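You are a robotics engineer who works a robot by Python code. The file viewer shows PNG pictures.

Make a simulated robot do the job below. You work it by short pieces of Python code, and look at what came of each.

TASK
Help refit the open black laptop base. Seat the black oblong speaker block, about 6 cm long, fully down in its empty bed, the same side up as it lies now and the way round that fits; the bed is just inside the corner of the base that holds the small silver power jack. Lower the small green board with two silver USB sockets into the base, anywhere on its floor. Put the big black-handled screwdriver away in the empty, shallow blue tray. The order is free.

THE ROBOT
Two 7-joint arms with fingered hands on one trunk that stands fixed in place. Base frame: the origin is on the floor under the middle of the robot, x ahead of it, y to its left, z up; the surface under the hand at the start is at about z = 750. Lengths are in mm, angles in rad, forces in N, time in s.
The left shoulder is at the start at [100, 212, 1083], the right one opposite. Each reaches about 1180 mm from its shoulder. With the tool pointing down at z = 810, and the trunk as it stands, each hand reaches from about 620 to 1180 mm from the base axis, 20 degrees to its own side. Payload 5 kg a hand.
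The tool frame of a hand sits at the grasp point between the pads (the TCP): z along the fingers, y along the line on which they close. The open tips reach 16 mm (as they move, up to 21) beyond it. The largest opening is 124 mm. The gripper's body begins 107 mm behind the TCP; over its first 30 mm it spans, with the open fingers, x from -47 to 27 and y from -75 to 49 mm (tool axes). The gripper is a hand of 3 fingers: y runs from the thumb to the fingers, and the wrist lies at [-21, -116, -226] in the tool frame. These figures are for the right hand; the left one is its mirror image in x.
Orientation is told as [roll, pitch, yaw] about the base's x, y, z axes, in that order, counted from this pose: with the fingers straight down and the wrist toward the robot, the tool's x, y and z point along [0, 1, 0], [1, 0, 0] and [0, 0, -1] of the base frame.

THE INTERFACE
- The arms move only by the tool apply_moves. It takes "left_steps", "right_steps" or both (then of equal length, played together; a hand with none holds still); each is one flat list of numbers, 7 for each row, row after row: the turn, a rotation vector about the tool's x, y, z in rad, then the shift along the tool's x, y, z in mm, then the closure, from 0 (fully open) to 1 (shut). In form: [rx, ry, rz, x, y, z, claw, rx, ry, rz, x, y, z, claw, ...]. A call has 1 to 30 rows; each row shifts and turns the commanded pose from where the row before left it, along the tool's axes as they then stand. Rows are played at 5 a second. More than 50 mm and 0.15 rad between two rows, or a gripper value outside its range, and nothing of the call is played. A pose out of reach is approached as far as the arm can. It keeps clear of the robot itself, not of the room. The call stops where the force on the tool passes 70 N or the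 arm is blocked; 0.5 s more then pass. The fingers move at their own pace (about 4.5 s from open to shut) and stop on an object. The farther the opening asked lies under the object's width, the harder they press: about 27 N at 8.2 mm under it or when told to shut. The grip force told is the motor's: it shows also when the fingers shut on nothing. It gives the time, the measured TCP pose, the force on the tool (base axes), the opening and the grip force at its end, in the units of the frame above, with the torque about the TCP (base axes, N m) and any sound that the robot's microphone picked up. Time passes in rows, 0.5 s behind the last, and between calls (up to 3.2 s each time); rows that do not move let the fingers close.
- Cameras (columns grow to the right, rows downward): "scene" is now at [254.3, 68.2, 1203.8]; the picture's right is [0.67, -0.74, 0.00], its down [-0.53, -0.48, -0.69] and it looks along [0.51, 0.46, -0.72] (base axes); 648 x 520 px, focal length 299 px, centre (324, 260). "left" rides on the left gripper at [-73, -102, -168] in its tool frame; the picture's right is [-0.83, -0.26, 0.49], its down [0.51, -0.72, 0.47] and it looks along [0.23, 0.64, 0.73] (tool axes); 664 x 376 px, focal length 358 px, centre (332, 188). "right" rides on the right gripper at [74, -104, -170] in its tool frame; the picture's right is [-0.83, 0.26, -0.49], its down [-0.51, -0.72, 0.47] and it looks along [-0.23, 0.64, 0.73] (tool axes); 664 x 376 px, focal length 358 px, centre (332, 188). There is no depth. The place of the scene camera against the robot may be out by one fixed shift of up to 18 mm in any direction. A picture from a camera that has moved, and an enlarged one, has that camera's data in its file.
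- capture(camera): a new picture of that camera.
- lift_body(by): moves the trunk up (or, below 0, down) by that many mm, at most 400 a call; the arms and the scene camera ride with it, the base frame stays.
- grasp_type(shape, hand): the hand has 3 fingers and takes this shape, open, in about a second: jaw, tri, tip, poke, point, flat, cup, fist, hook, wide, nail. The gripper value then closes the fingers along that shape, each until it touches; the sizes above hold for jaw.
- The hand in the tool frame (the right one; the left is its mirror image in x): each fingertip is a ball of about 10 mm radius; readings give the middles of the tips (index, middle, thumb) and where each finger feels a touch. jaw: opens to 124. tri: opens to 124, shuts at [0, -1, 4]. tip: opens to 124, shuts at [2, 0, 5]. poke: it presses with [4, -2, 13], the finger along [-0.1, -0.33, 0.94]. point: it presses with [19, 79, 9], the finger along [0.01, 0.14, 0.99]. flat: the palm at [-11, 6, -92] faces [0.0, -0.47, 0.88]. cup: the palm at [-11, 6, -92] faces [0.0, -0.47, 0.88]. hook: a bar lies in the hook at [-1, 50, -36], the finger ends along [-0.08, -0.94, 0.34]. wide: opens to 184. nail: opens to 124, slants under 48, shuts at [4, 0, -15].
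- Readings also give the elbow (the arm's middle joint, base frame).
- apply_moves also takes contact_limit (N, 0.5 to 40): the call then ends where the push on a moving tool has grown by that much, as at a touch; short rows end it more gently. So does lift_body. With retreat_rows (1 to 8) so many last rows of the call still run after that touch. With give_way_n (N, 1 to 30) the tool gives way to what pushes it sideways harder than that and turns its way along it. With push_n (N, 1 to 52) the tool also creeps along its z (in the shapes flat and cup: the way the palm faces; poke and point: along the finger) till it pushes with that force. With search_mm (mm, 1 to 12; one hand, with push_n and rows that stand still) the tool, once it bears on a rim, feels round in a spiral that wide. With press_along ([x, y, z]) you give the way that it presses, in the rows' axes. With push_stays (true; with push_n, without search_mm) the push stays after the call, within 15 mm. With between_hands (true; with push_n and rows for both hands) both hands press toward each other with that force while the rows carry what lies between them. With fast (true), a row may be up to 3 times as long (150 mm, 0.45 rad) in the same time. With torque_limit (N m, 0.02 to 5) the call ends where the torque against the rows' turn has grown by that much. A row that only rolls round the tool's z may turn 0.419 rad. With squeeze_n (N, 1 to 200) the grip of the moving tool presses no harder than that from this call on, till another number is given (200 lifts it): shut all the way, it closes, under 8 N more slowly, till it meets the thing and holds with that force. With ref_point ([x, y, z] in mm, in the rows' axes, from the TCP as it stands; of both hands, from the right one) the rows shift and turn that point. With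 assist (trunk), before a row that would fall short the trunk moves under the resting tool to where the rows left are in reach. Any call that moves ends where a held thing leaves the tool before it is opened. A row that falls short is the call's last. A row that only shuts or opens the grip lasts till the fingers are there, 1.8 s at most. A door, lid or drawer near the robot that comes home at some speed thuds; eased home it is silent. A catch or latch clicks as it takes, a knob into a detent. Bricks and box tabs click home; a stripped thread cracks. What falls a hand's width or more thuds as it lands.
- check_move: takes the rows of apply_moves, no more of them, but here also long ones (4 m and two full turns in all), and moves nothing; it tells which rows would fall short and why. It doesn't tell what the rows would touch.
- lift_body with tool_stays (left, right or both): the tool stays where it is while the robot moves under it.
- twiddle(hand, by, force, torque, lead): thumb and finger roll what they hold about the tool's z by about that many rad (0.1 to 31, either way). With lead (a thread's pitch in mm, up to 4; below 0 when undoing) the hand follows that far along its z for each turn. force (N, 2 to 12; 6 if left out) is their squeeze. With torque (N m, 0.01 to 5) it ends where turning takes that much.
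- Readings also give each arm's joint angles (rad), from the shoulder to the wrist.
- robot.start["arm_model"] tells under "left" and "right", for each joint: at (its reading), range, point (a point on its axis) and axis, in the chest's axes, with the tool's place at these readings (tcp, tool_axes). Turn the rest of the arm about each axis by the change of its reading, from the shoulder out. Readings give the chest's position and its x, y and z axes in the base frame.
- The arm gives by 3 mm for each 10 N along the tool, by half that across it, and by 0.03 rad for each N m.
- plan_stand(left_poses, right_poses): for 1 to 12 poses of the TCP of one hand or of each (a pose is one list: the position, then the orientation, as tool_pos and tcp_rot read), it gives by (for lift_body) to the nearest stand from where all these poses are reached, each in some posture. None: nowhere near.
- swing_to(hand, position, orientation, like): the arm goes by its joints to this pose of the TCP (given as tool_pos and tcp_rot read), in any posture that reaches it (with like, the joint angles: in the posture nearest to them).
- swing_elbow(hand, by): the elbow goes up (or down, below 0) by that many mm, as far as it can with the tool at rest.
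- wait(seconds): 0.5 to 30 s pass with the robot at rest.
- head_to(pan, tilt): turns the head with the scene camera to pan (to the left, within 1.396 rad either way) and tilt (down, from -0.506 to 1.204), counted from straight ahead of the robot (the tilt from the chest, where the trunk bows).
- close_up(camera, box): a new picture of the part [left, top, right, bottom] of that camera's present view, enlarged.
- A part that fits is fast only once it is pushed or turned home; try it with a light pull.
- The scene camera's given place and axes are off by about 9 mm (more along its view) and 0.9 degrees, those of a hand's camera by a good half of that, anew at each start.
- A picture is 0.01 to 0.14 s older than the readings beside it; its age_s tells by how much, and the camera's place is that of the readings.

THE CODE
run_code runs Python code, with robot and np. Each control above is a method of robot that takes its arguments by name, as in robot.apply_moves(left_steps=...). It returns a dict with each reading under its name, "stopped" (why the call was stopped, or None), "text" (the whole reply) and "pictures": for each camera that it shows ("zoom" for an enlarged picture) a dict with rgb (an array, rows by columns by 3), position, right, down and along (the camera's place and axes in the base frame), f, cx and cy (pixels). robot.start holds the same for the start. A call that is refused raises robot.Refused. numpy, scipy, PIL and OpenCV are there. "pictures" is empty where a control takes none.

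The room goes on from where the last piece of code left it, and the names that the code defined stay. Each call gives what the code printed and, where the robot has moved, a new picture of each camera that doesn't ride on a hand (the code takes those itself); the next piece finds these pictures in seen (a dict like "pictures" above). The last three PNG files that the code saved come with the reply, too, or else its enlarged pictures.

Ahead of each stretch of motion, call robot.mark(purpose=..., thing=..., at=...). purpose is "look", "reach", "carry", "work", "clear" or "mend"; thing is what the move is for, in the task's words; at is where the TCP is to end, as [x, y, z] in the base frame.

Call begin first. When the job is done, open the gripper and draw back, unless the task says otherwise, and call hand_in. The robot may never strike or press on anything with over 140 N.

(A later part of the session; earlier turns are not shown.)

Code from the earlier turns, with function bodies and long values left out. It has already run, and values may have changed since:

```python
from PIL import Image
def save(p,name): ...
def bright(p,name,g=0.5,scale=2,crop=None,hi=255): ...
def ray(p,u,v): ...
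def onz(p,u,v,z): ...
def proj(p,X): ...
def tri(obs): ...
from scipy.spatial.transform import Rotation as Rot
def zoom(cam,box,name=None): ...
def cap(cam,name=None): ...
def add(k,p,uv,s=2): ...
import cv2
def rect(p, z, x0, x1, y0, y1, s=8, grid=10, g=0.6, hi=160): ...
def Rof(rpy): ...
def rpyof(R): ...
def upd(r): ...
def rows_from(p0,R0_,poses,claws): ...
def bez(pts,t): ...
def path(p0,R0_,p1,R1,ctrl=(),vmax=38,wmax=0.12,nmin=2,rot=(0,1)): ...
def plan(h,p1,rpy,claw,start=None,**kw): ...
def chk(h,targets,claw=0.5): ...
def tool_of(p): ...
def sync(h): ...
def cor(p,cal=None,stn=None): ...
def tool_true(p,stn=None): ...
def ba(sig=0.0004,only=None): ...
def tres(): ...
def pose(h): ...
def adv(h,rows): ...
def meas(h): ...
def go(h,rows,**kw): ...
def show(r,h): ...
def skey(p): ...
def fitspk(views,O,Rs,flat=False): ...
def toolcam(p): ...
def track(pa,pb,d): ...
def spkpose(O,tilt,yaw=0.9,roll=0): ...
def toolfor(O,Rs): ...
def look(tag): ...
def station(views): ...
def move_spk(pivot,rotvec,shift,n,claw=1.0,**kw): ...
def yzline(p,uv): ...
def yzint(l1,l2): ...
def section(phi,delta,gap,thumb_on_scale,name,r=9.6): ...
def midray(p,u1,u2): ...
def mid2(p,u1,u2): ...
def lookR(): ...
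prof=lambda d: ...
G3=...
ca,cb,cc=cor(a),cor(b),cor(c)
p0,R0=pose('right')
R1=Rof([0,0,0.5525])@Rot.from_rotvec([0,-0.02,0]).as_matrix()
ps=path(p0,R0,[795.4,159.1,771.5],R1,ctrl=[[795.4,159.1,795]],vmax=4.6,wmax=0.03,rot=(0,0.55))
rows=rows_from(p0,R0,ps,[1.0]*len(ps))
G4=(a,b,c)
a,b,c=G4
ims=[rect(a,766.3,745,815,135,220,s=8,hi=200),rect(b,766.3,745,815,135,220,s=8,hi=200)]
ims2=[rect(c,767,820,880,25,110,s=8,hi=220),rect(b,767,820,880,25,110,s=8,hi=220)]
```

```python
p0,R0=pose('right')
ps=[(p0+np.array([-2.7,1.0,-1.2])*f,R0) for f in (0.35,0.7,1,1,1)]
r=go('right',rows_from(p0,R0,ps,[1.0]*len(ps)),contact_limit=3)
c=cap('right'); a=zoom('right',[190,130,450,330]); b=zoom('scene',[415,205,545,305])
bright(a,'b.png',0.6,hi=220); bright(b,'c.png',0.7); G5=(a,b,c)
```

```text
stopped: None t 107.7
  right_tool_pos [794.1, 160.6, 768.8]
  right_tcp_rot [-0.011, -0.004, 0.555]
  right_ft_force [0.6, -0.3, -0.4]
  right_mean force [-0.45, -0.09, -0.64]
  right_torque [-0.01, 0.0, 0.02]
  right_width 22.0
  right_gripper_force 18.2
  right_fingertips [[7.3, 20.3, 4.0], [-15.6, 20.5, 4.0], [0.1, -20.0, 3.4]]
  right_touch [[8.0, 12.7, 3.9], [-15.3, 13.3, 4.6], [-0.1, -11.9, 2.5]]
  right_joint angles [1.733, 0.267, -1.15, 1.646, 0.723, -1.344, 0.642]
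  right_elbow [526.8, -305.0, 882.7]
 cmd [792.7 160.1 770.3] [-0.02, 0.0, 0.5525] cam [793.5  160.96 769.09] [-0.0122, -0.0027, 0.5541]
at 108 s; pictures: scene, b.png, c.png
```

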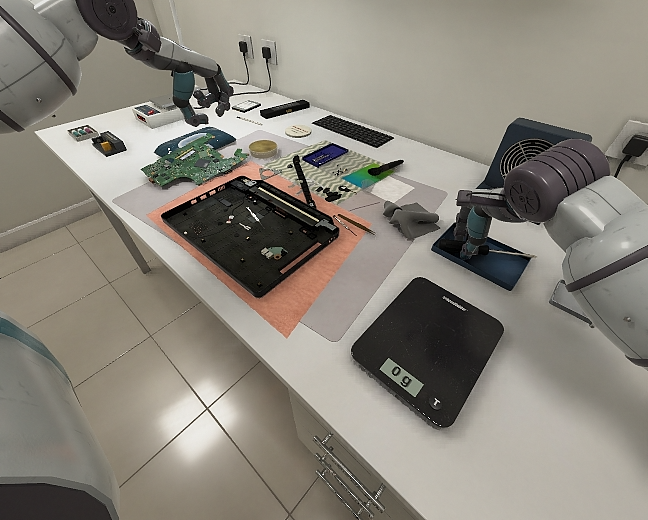

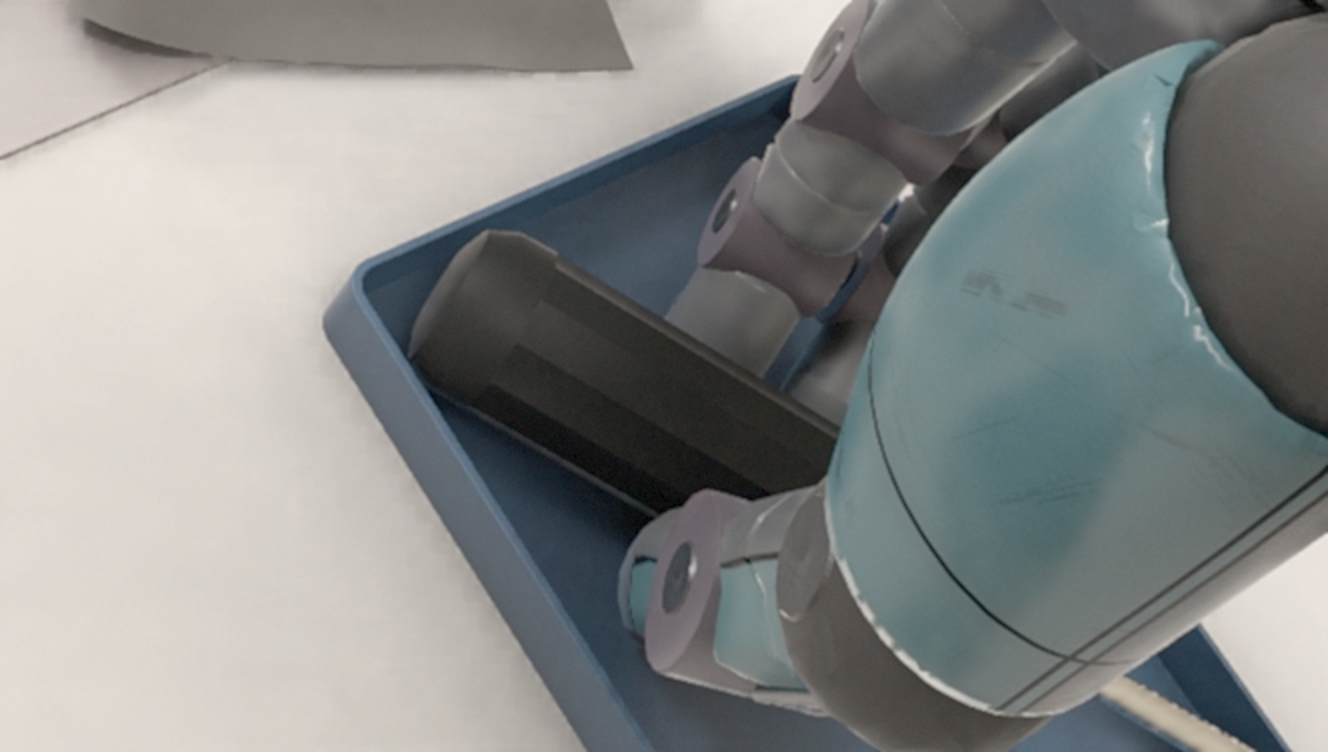

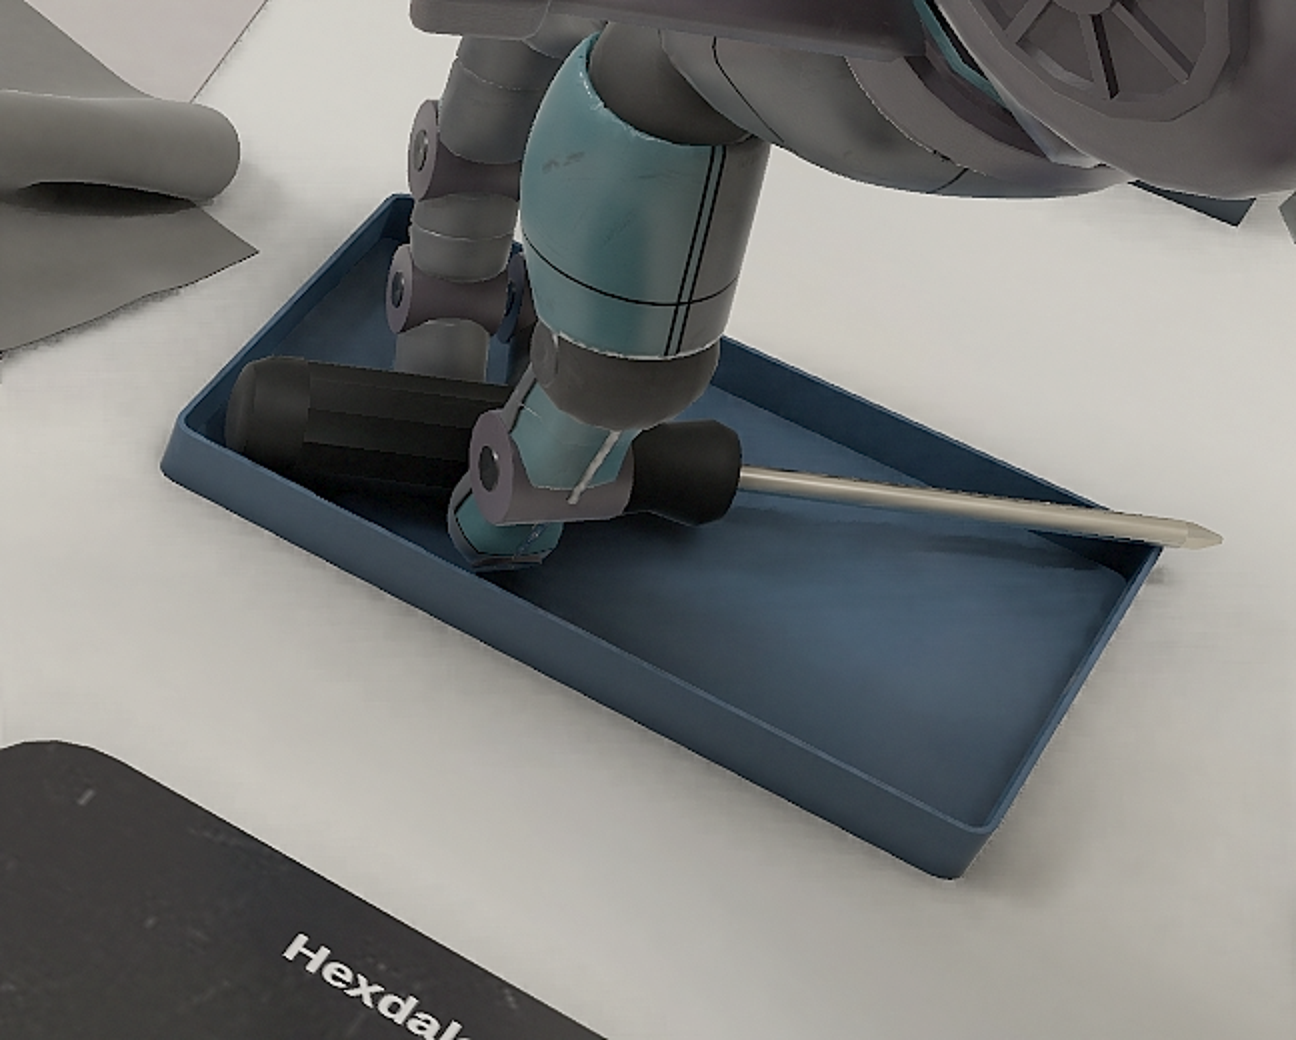

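```python
p0,R0=pose('right')
ps=[(p0+np.array([0,0,-d]),R0) for d in (0.8,1.6,2.4,3.0,3.0,3.0)]
r=go('right',rows_from(p0,R0,ps,[1.0]*len(ps)),contact_limit=2)
c=cap('right'); a=zoom('right',[190,130,450,330]); b=zoom('scene',[415,205,545,305])
bright(a,'b.png',0.6,hi=220); bright(b,'c.png',0.7); G6=(a,b,c)
```

```text
stopped: stopped in row 2 (right hand): the force on the tool changed by as much as was asked; the commanded pose now lies on the row's line, as far along as the tool got t 108.7
  right_tool_pos [791.9, 160.7, 767.8]
  right_tcp_rot [-0.011, -0.004, 0.555]
  right_ft_force [1.1, -0.7, 0.2]
  right_torque [-0.02, 0.0, 0.01]
  right_width 22.0
  right_gripper_force 18.0
  right_fingertips [[7.3, 20.3, 4.0], [-15.6, 20.5, 4.0], [0.1, -20.0, 3.4]]
  right_touch [[7.9, 12.7, 3.9], [-15.2, 12.8, 3.4], [-0.3, -12.7, 3.1]]
  right_joint angles [1.731, 0.267, -1.15, 1.649, 0.721, -1.346, 0.646]
  right_elbow [527.6, -307.3, 883.8]
  stopped in row 2 (right hand) the force on the tool changed by as much as was asked; the commanded pose now lies on the row's line, as far along as the tool got
 cmd [792.7 160.1 767.3] [-0.02, 0.0, 0.5525] cam [791.6  160.02 769.78] [-0.0099, -0.0014, 0.5536]
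at 109 s; pictures: scene, b.png, c.png
```

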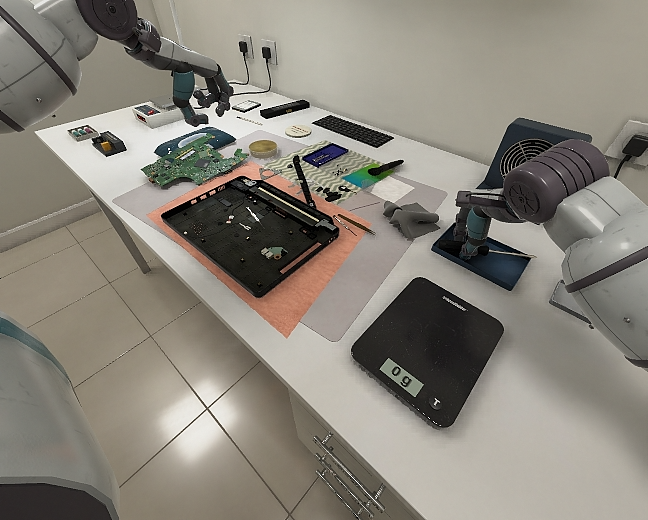

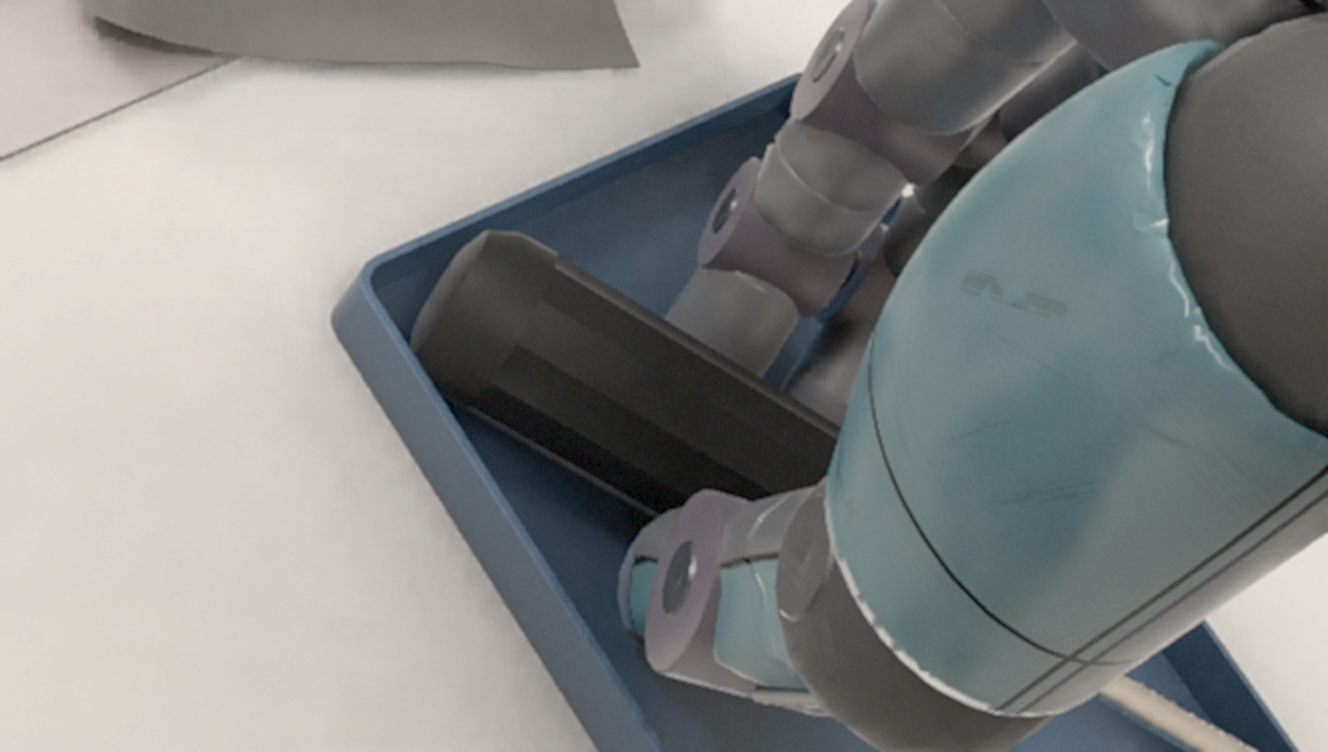

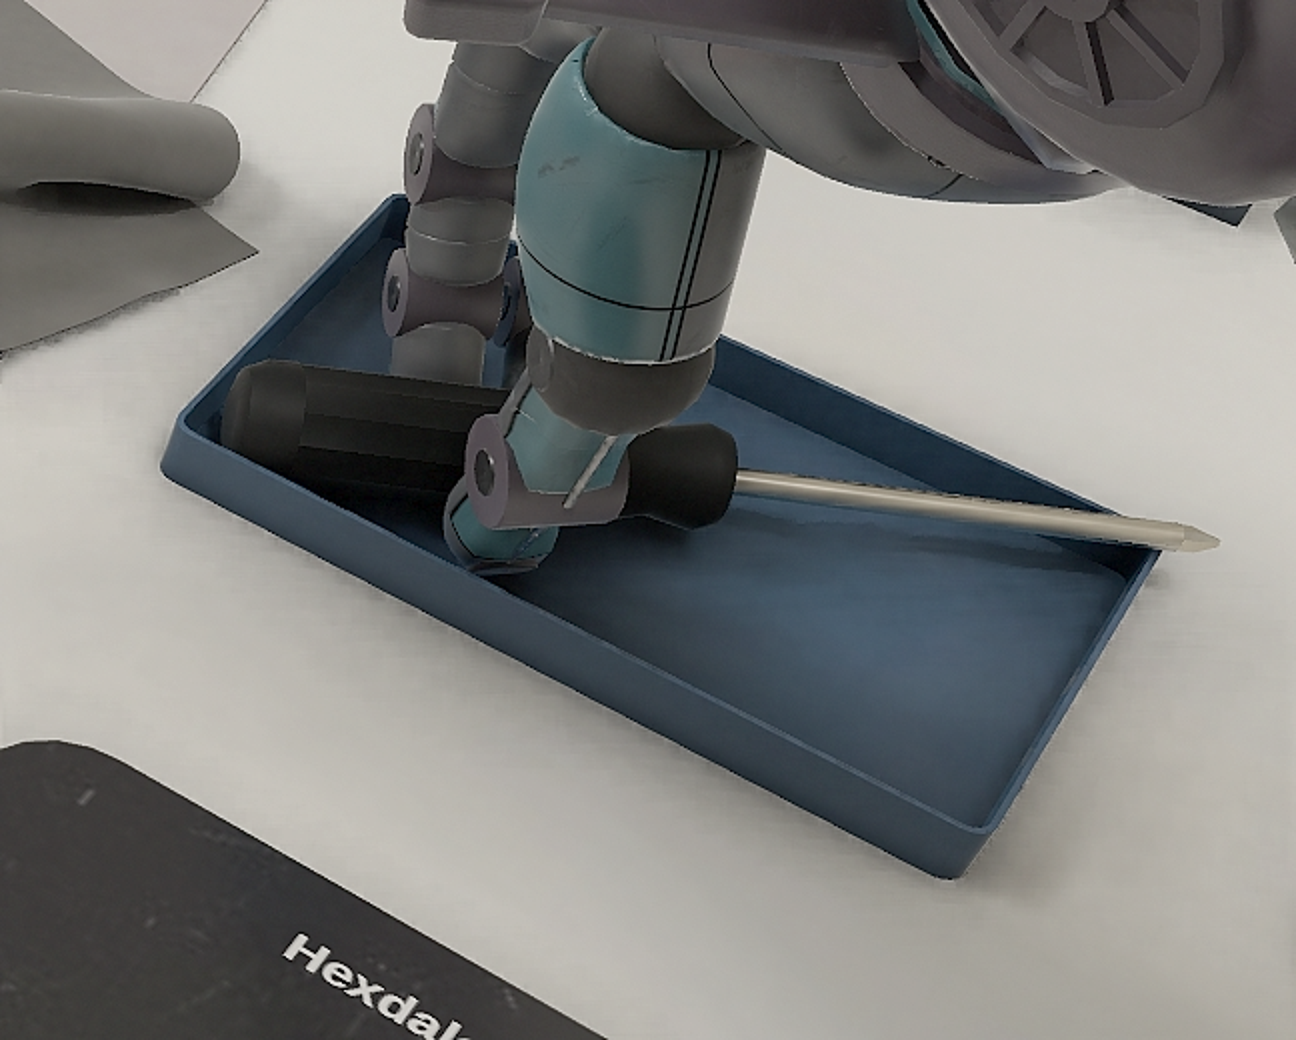

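```python
robot.mark(purpose="clear",thing="big black-handled screwdriver",at=[730,100,920])
rows=[0,0,0,0,0.7,0,0.80, 0,0,0,0,0.8,-0.5,0.745, 0,0,0,0,0,-0.5,0.745]
r=go('right',rows)
c=cap('right'); a=zoom('right',[190,130,450,330]); b=zoom('scene',[415,205,545,305])
bright(a,'b.png',0.6,hi=220); bright(b,'c.png',0.7); G7=(a,b,c)
```

```text
stopped: None t 110.2
  right_tool_pos [793.1, 161.4, 768.8]
  right_tcp_rot [-0.011, -0.004, 0.555]
  right_ft_force [0.2, -0.2, 0.2]
  right_torque [0.02, -0.01, 0.01]
  right_width 32.4
  right_gripper_force 0.0
  right_fingertips [[7.6, 24.5, 4.8], [-15.6, 24.5, 4.8], [-1.1, -26.9, 3.1]]
  right_joint angles [1.733, 0.265, -1.15, 1.646, 0.723, -1.346, 0.642]
  right_elbow [523.2, -303.8, 881.2]
 cmd [793.02 161.16 769.79] [-0.02, 0.0, 0.5525] cam [794.41 160.78 770.79] [-0.0107, -0.0009, 0.5537]
at 110 s; pictures: scene, b.png, c.png
```

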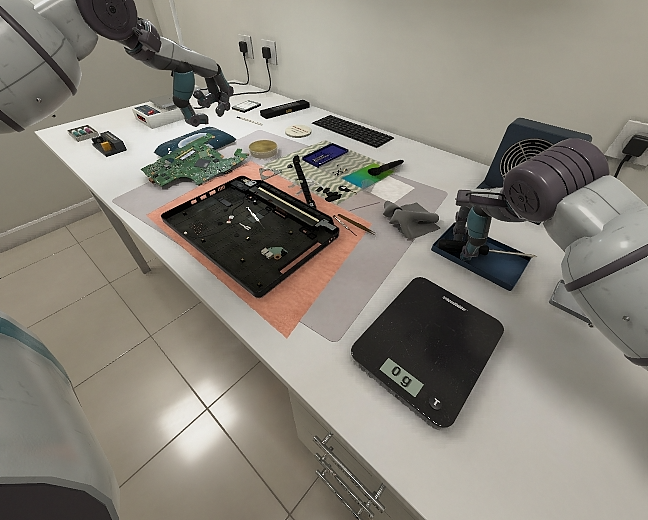

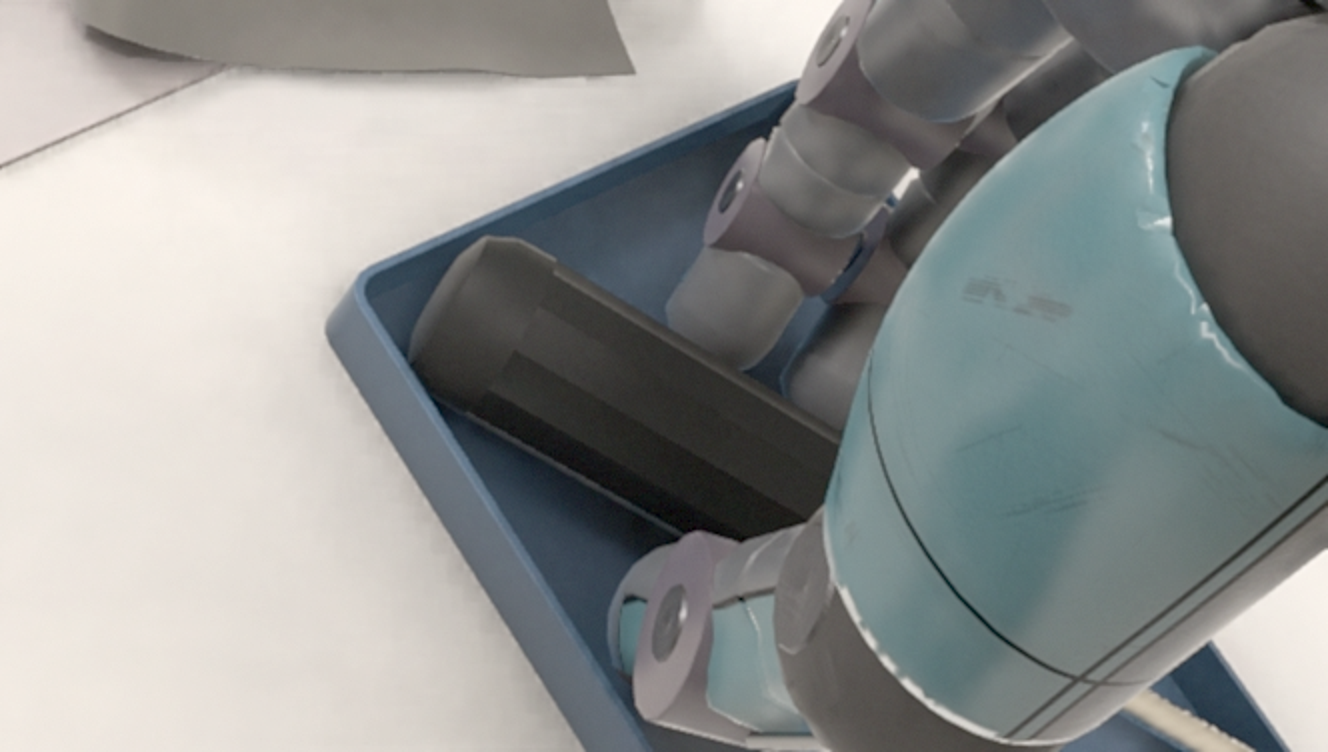

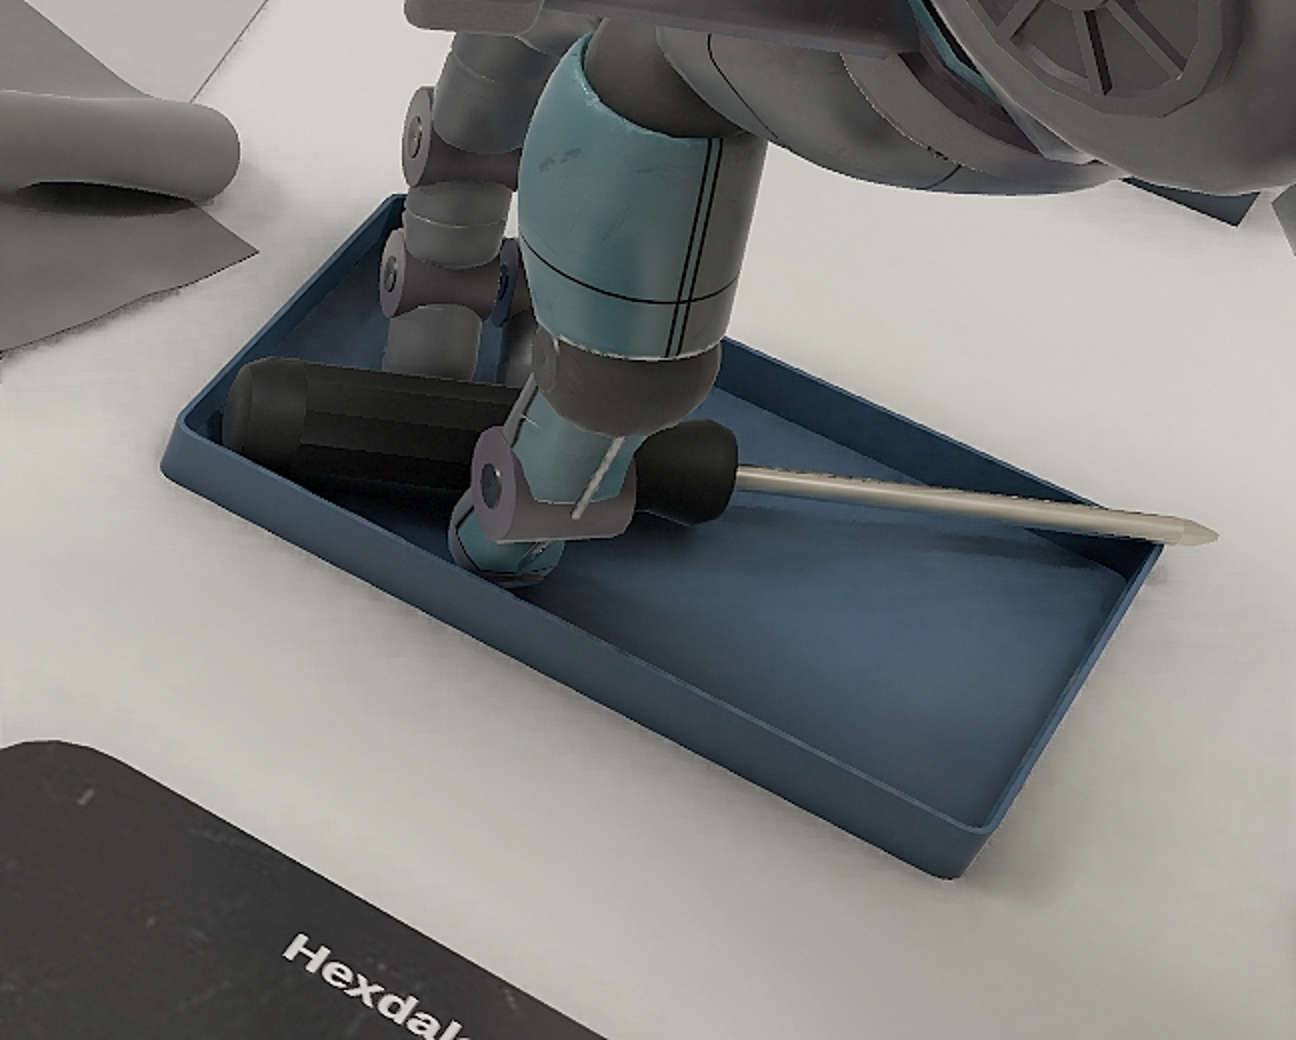

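```python
robot.mark(purpose="clear",thing="big black-handled screwdriver",at=[760,80,930])
p0,R0=pose('right')
ps=[(p0+np.array([0.5,0.3,d]),R0) for d in (4,12,24,38)]
p1=ps[-1][0]
tt=np.linspace(0,1,200); Cc=bez([p1,p1+[0,0,80],np.array([760,80,930.])],tt); s=np.r_[0,np.cumsum(np.linalg.norm(np.diff(Cc,axis=0),axis=1))]
w=np.array([16,18,19,19,19,18,16,14,11,8,5,2.]); u=np.cumsum(w)/w.sum()*s[-1]
ps+=[(np.array([np.interp(x,s,Cc[:,j]) for j in range(3)]),R0) for x in u]
cl=[0.745]*4+[0.0]*len(u)
rows=rows_from(p0,R0,ps,cl)
print(robot.check_move(right_steps=rows)['text'][:60])
r=go('right',rows,left_steps=[0,0,0,0,0,0,0.0]*len(ps))
print(r['left_width'],r['left_tool_pos'])
c=cap('right'); b=zoom('scene',[415,205,545,305]); d=zoom('scene',[150,160,350,310])
bright(c,'a.png',0.6); bright(b,'b.png',0.7); bright(d,'c.png',0.6)
```

```text
every row is in reach
right fingertips at the last pose, as 
stopped: None t 113.8
  right_tool_pos [762.0, 80.2, 928.5]
  right_tcp_rot [-0.011, -0.004, 0.555]
  right_ft_force [0.1, -1.1, -1.5]
  right_torque [-0.01, -0.01, 0.0]
  right_width 116.5
  right_gripper_force 0.1
  right_fingertips [[9.0, 71.2, 3.8], [-16.3, 71.6, 5.1], [-0.3, -73.4, 2.4]]
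  right_joint angles [1.869, 0.393, -0.997, 1.838, 0.93, -1.56, 0.635]
  right_elbow [535.2, -369.0, 952.5]
 cmd [760.  80. 930.] [-0.02, 0.0, 0.5525] cam [762.93  79.21 930.38] [-0.0111, -0.0015, 0.5541]
119.7 [601.7, 728.6, 929.6]
at 114 s; pictures: scene, a.png, b.png, c.png
```

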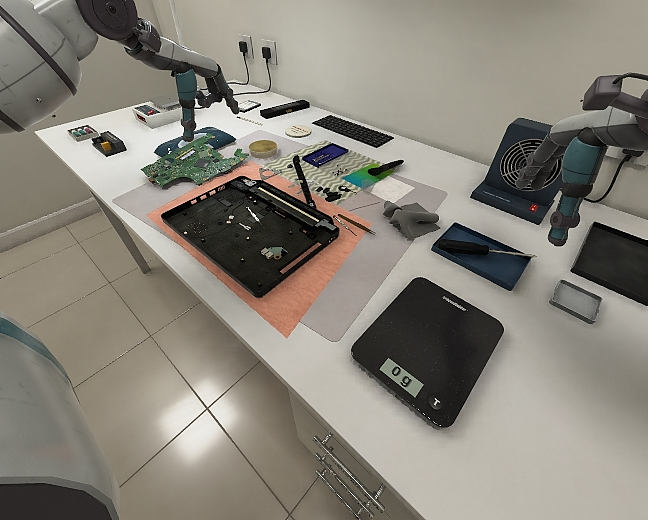

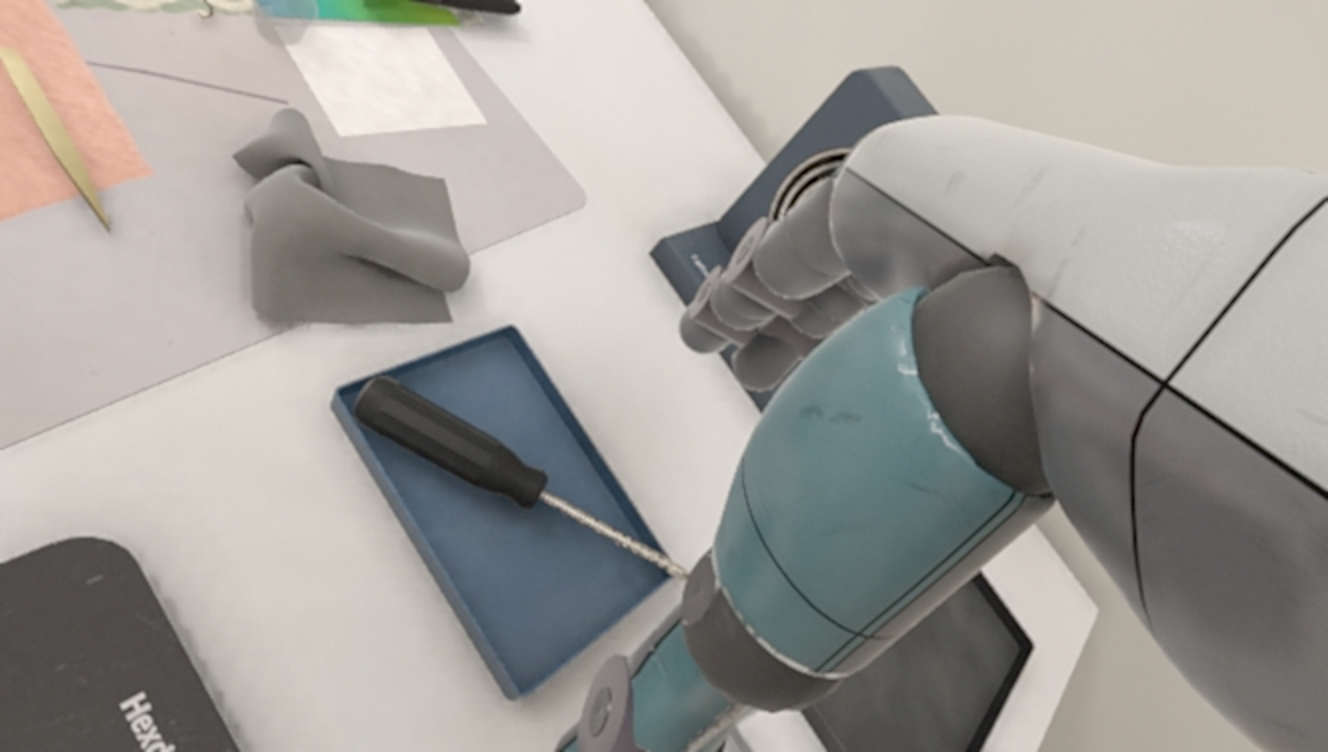

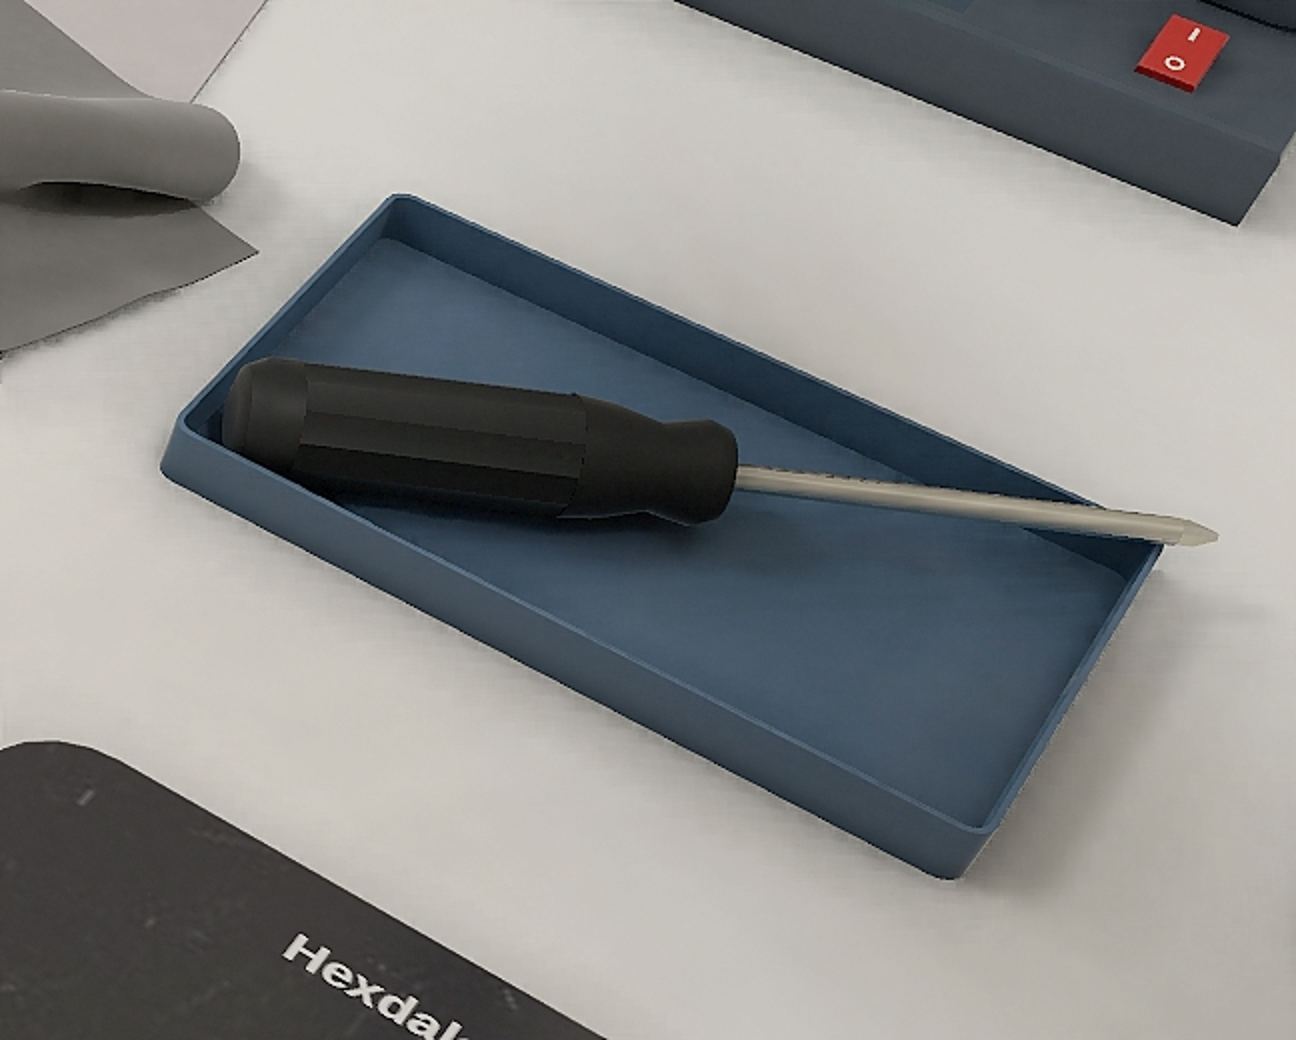

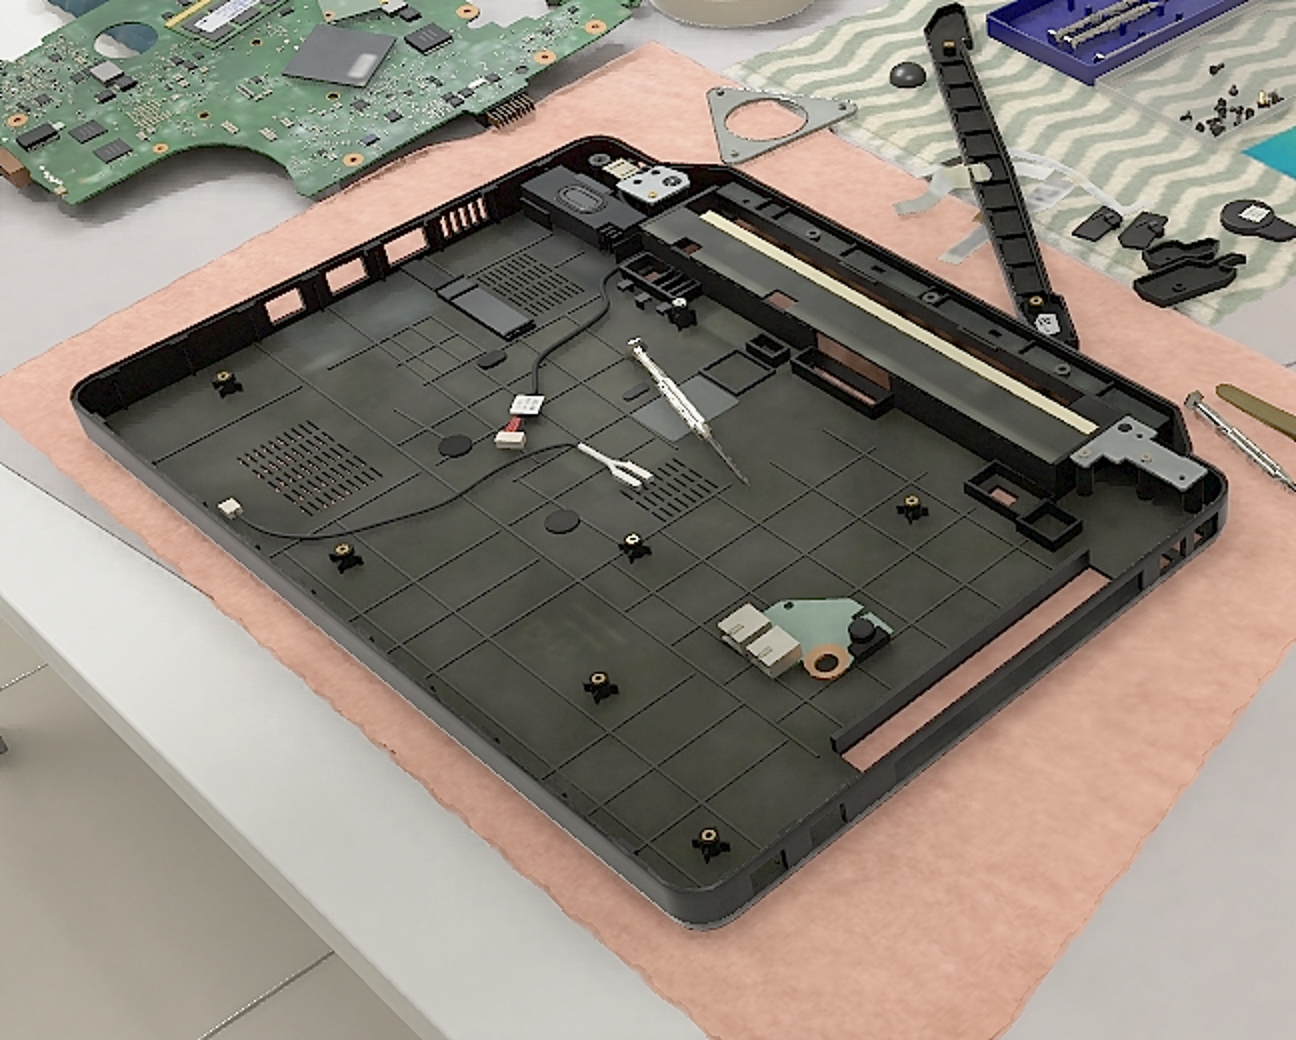

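```python
n=cap('scene'); s0=robot.start['pictures']['scene']
A=cv2.GaussianBlur(s0['rgb'].astype(np.float32),(0,0),1); B=cv2.GaussianBlur(n['rgb'].astype(np.float32),(0,0),1)
B*=np.median(A/np.maximum(B,1))
D=np.clip(np.abs(A-B).max(2)*4,0,255).astype(np.uint8)
Image.fromarray(np.vstack([np.hstack([s0['rgb'],n['rgb']]),np.hstack([np.dstack([D]*3),np.zeros_like(n['rgb'])])])).save('a.png')
bright(zoom('scene',[218,170,268,210]),'b.png',0.55)
l=cap('left'); uv=proj(cor(l),np.array([614.5,697.7,765])); print(uv)
u,v=uv[0],uv[1]; bright(zoom('left',[max(0,u-80),max(0,min(v,376-50)-50),min(664,u+80),min(376,v+50)]),'c.png',0.55)
```

```text
[441.39 304.38]
at 117 s; pictures: a.png, b.png, c.png
```

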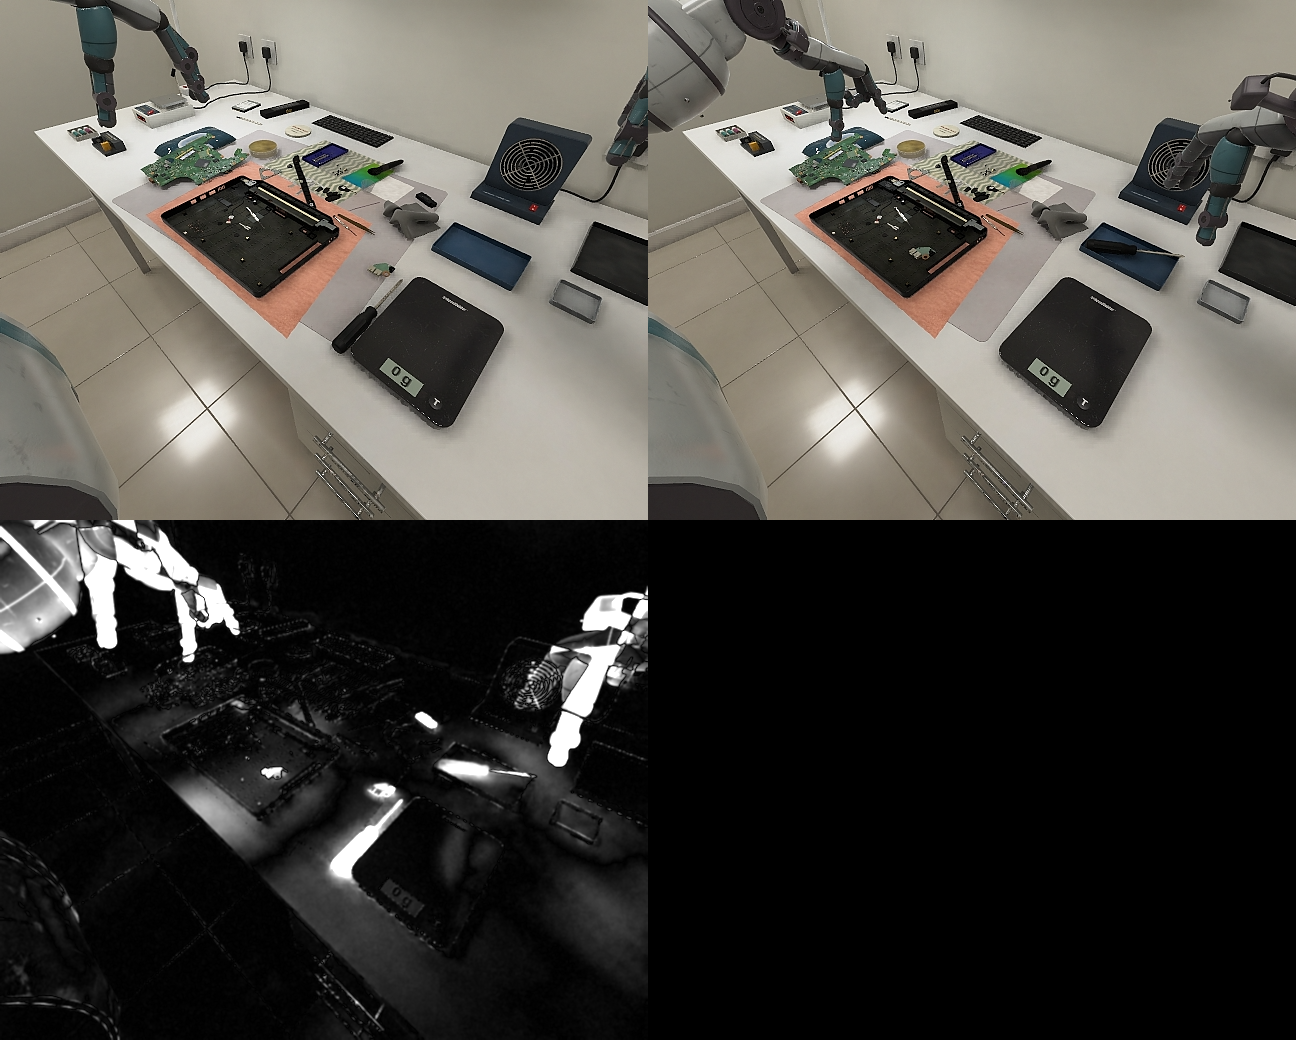

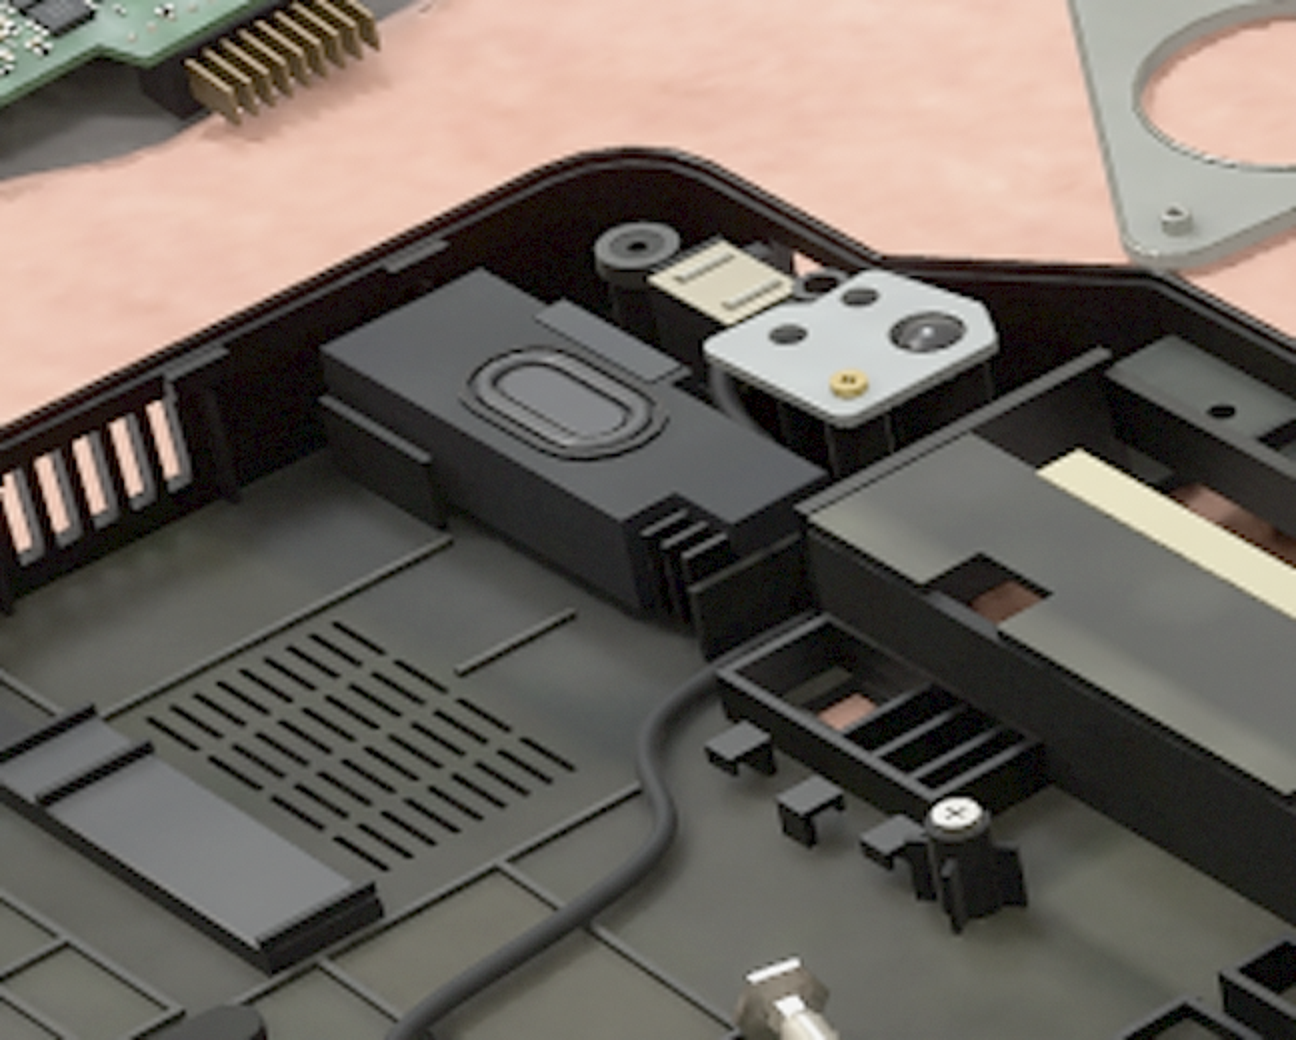

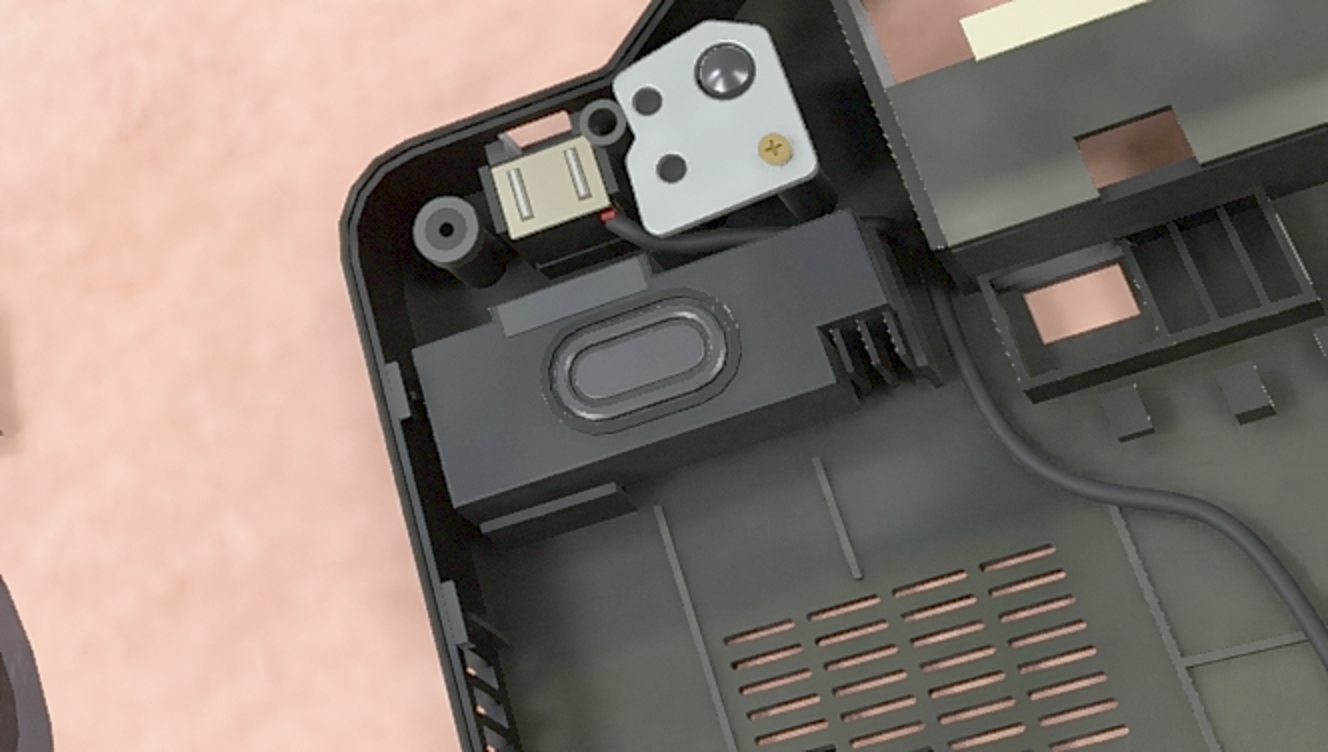

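Request:
hand_in()

```text
Handed in.
```

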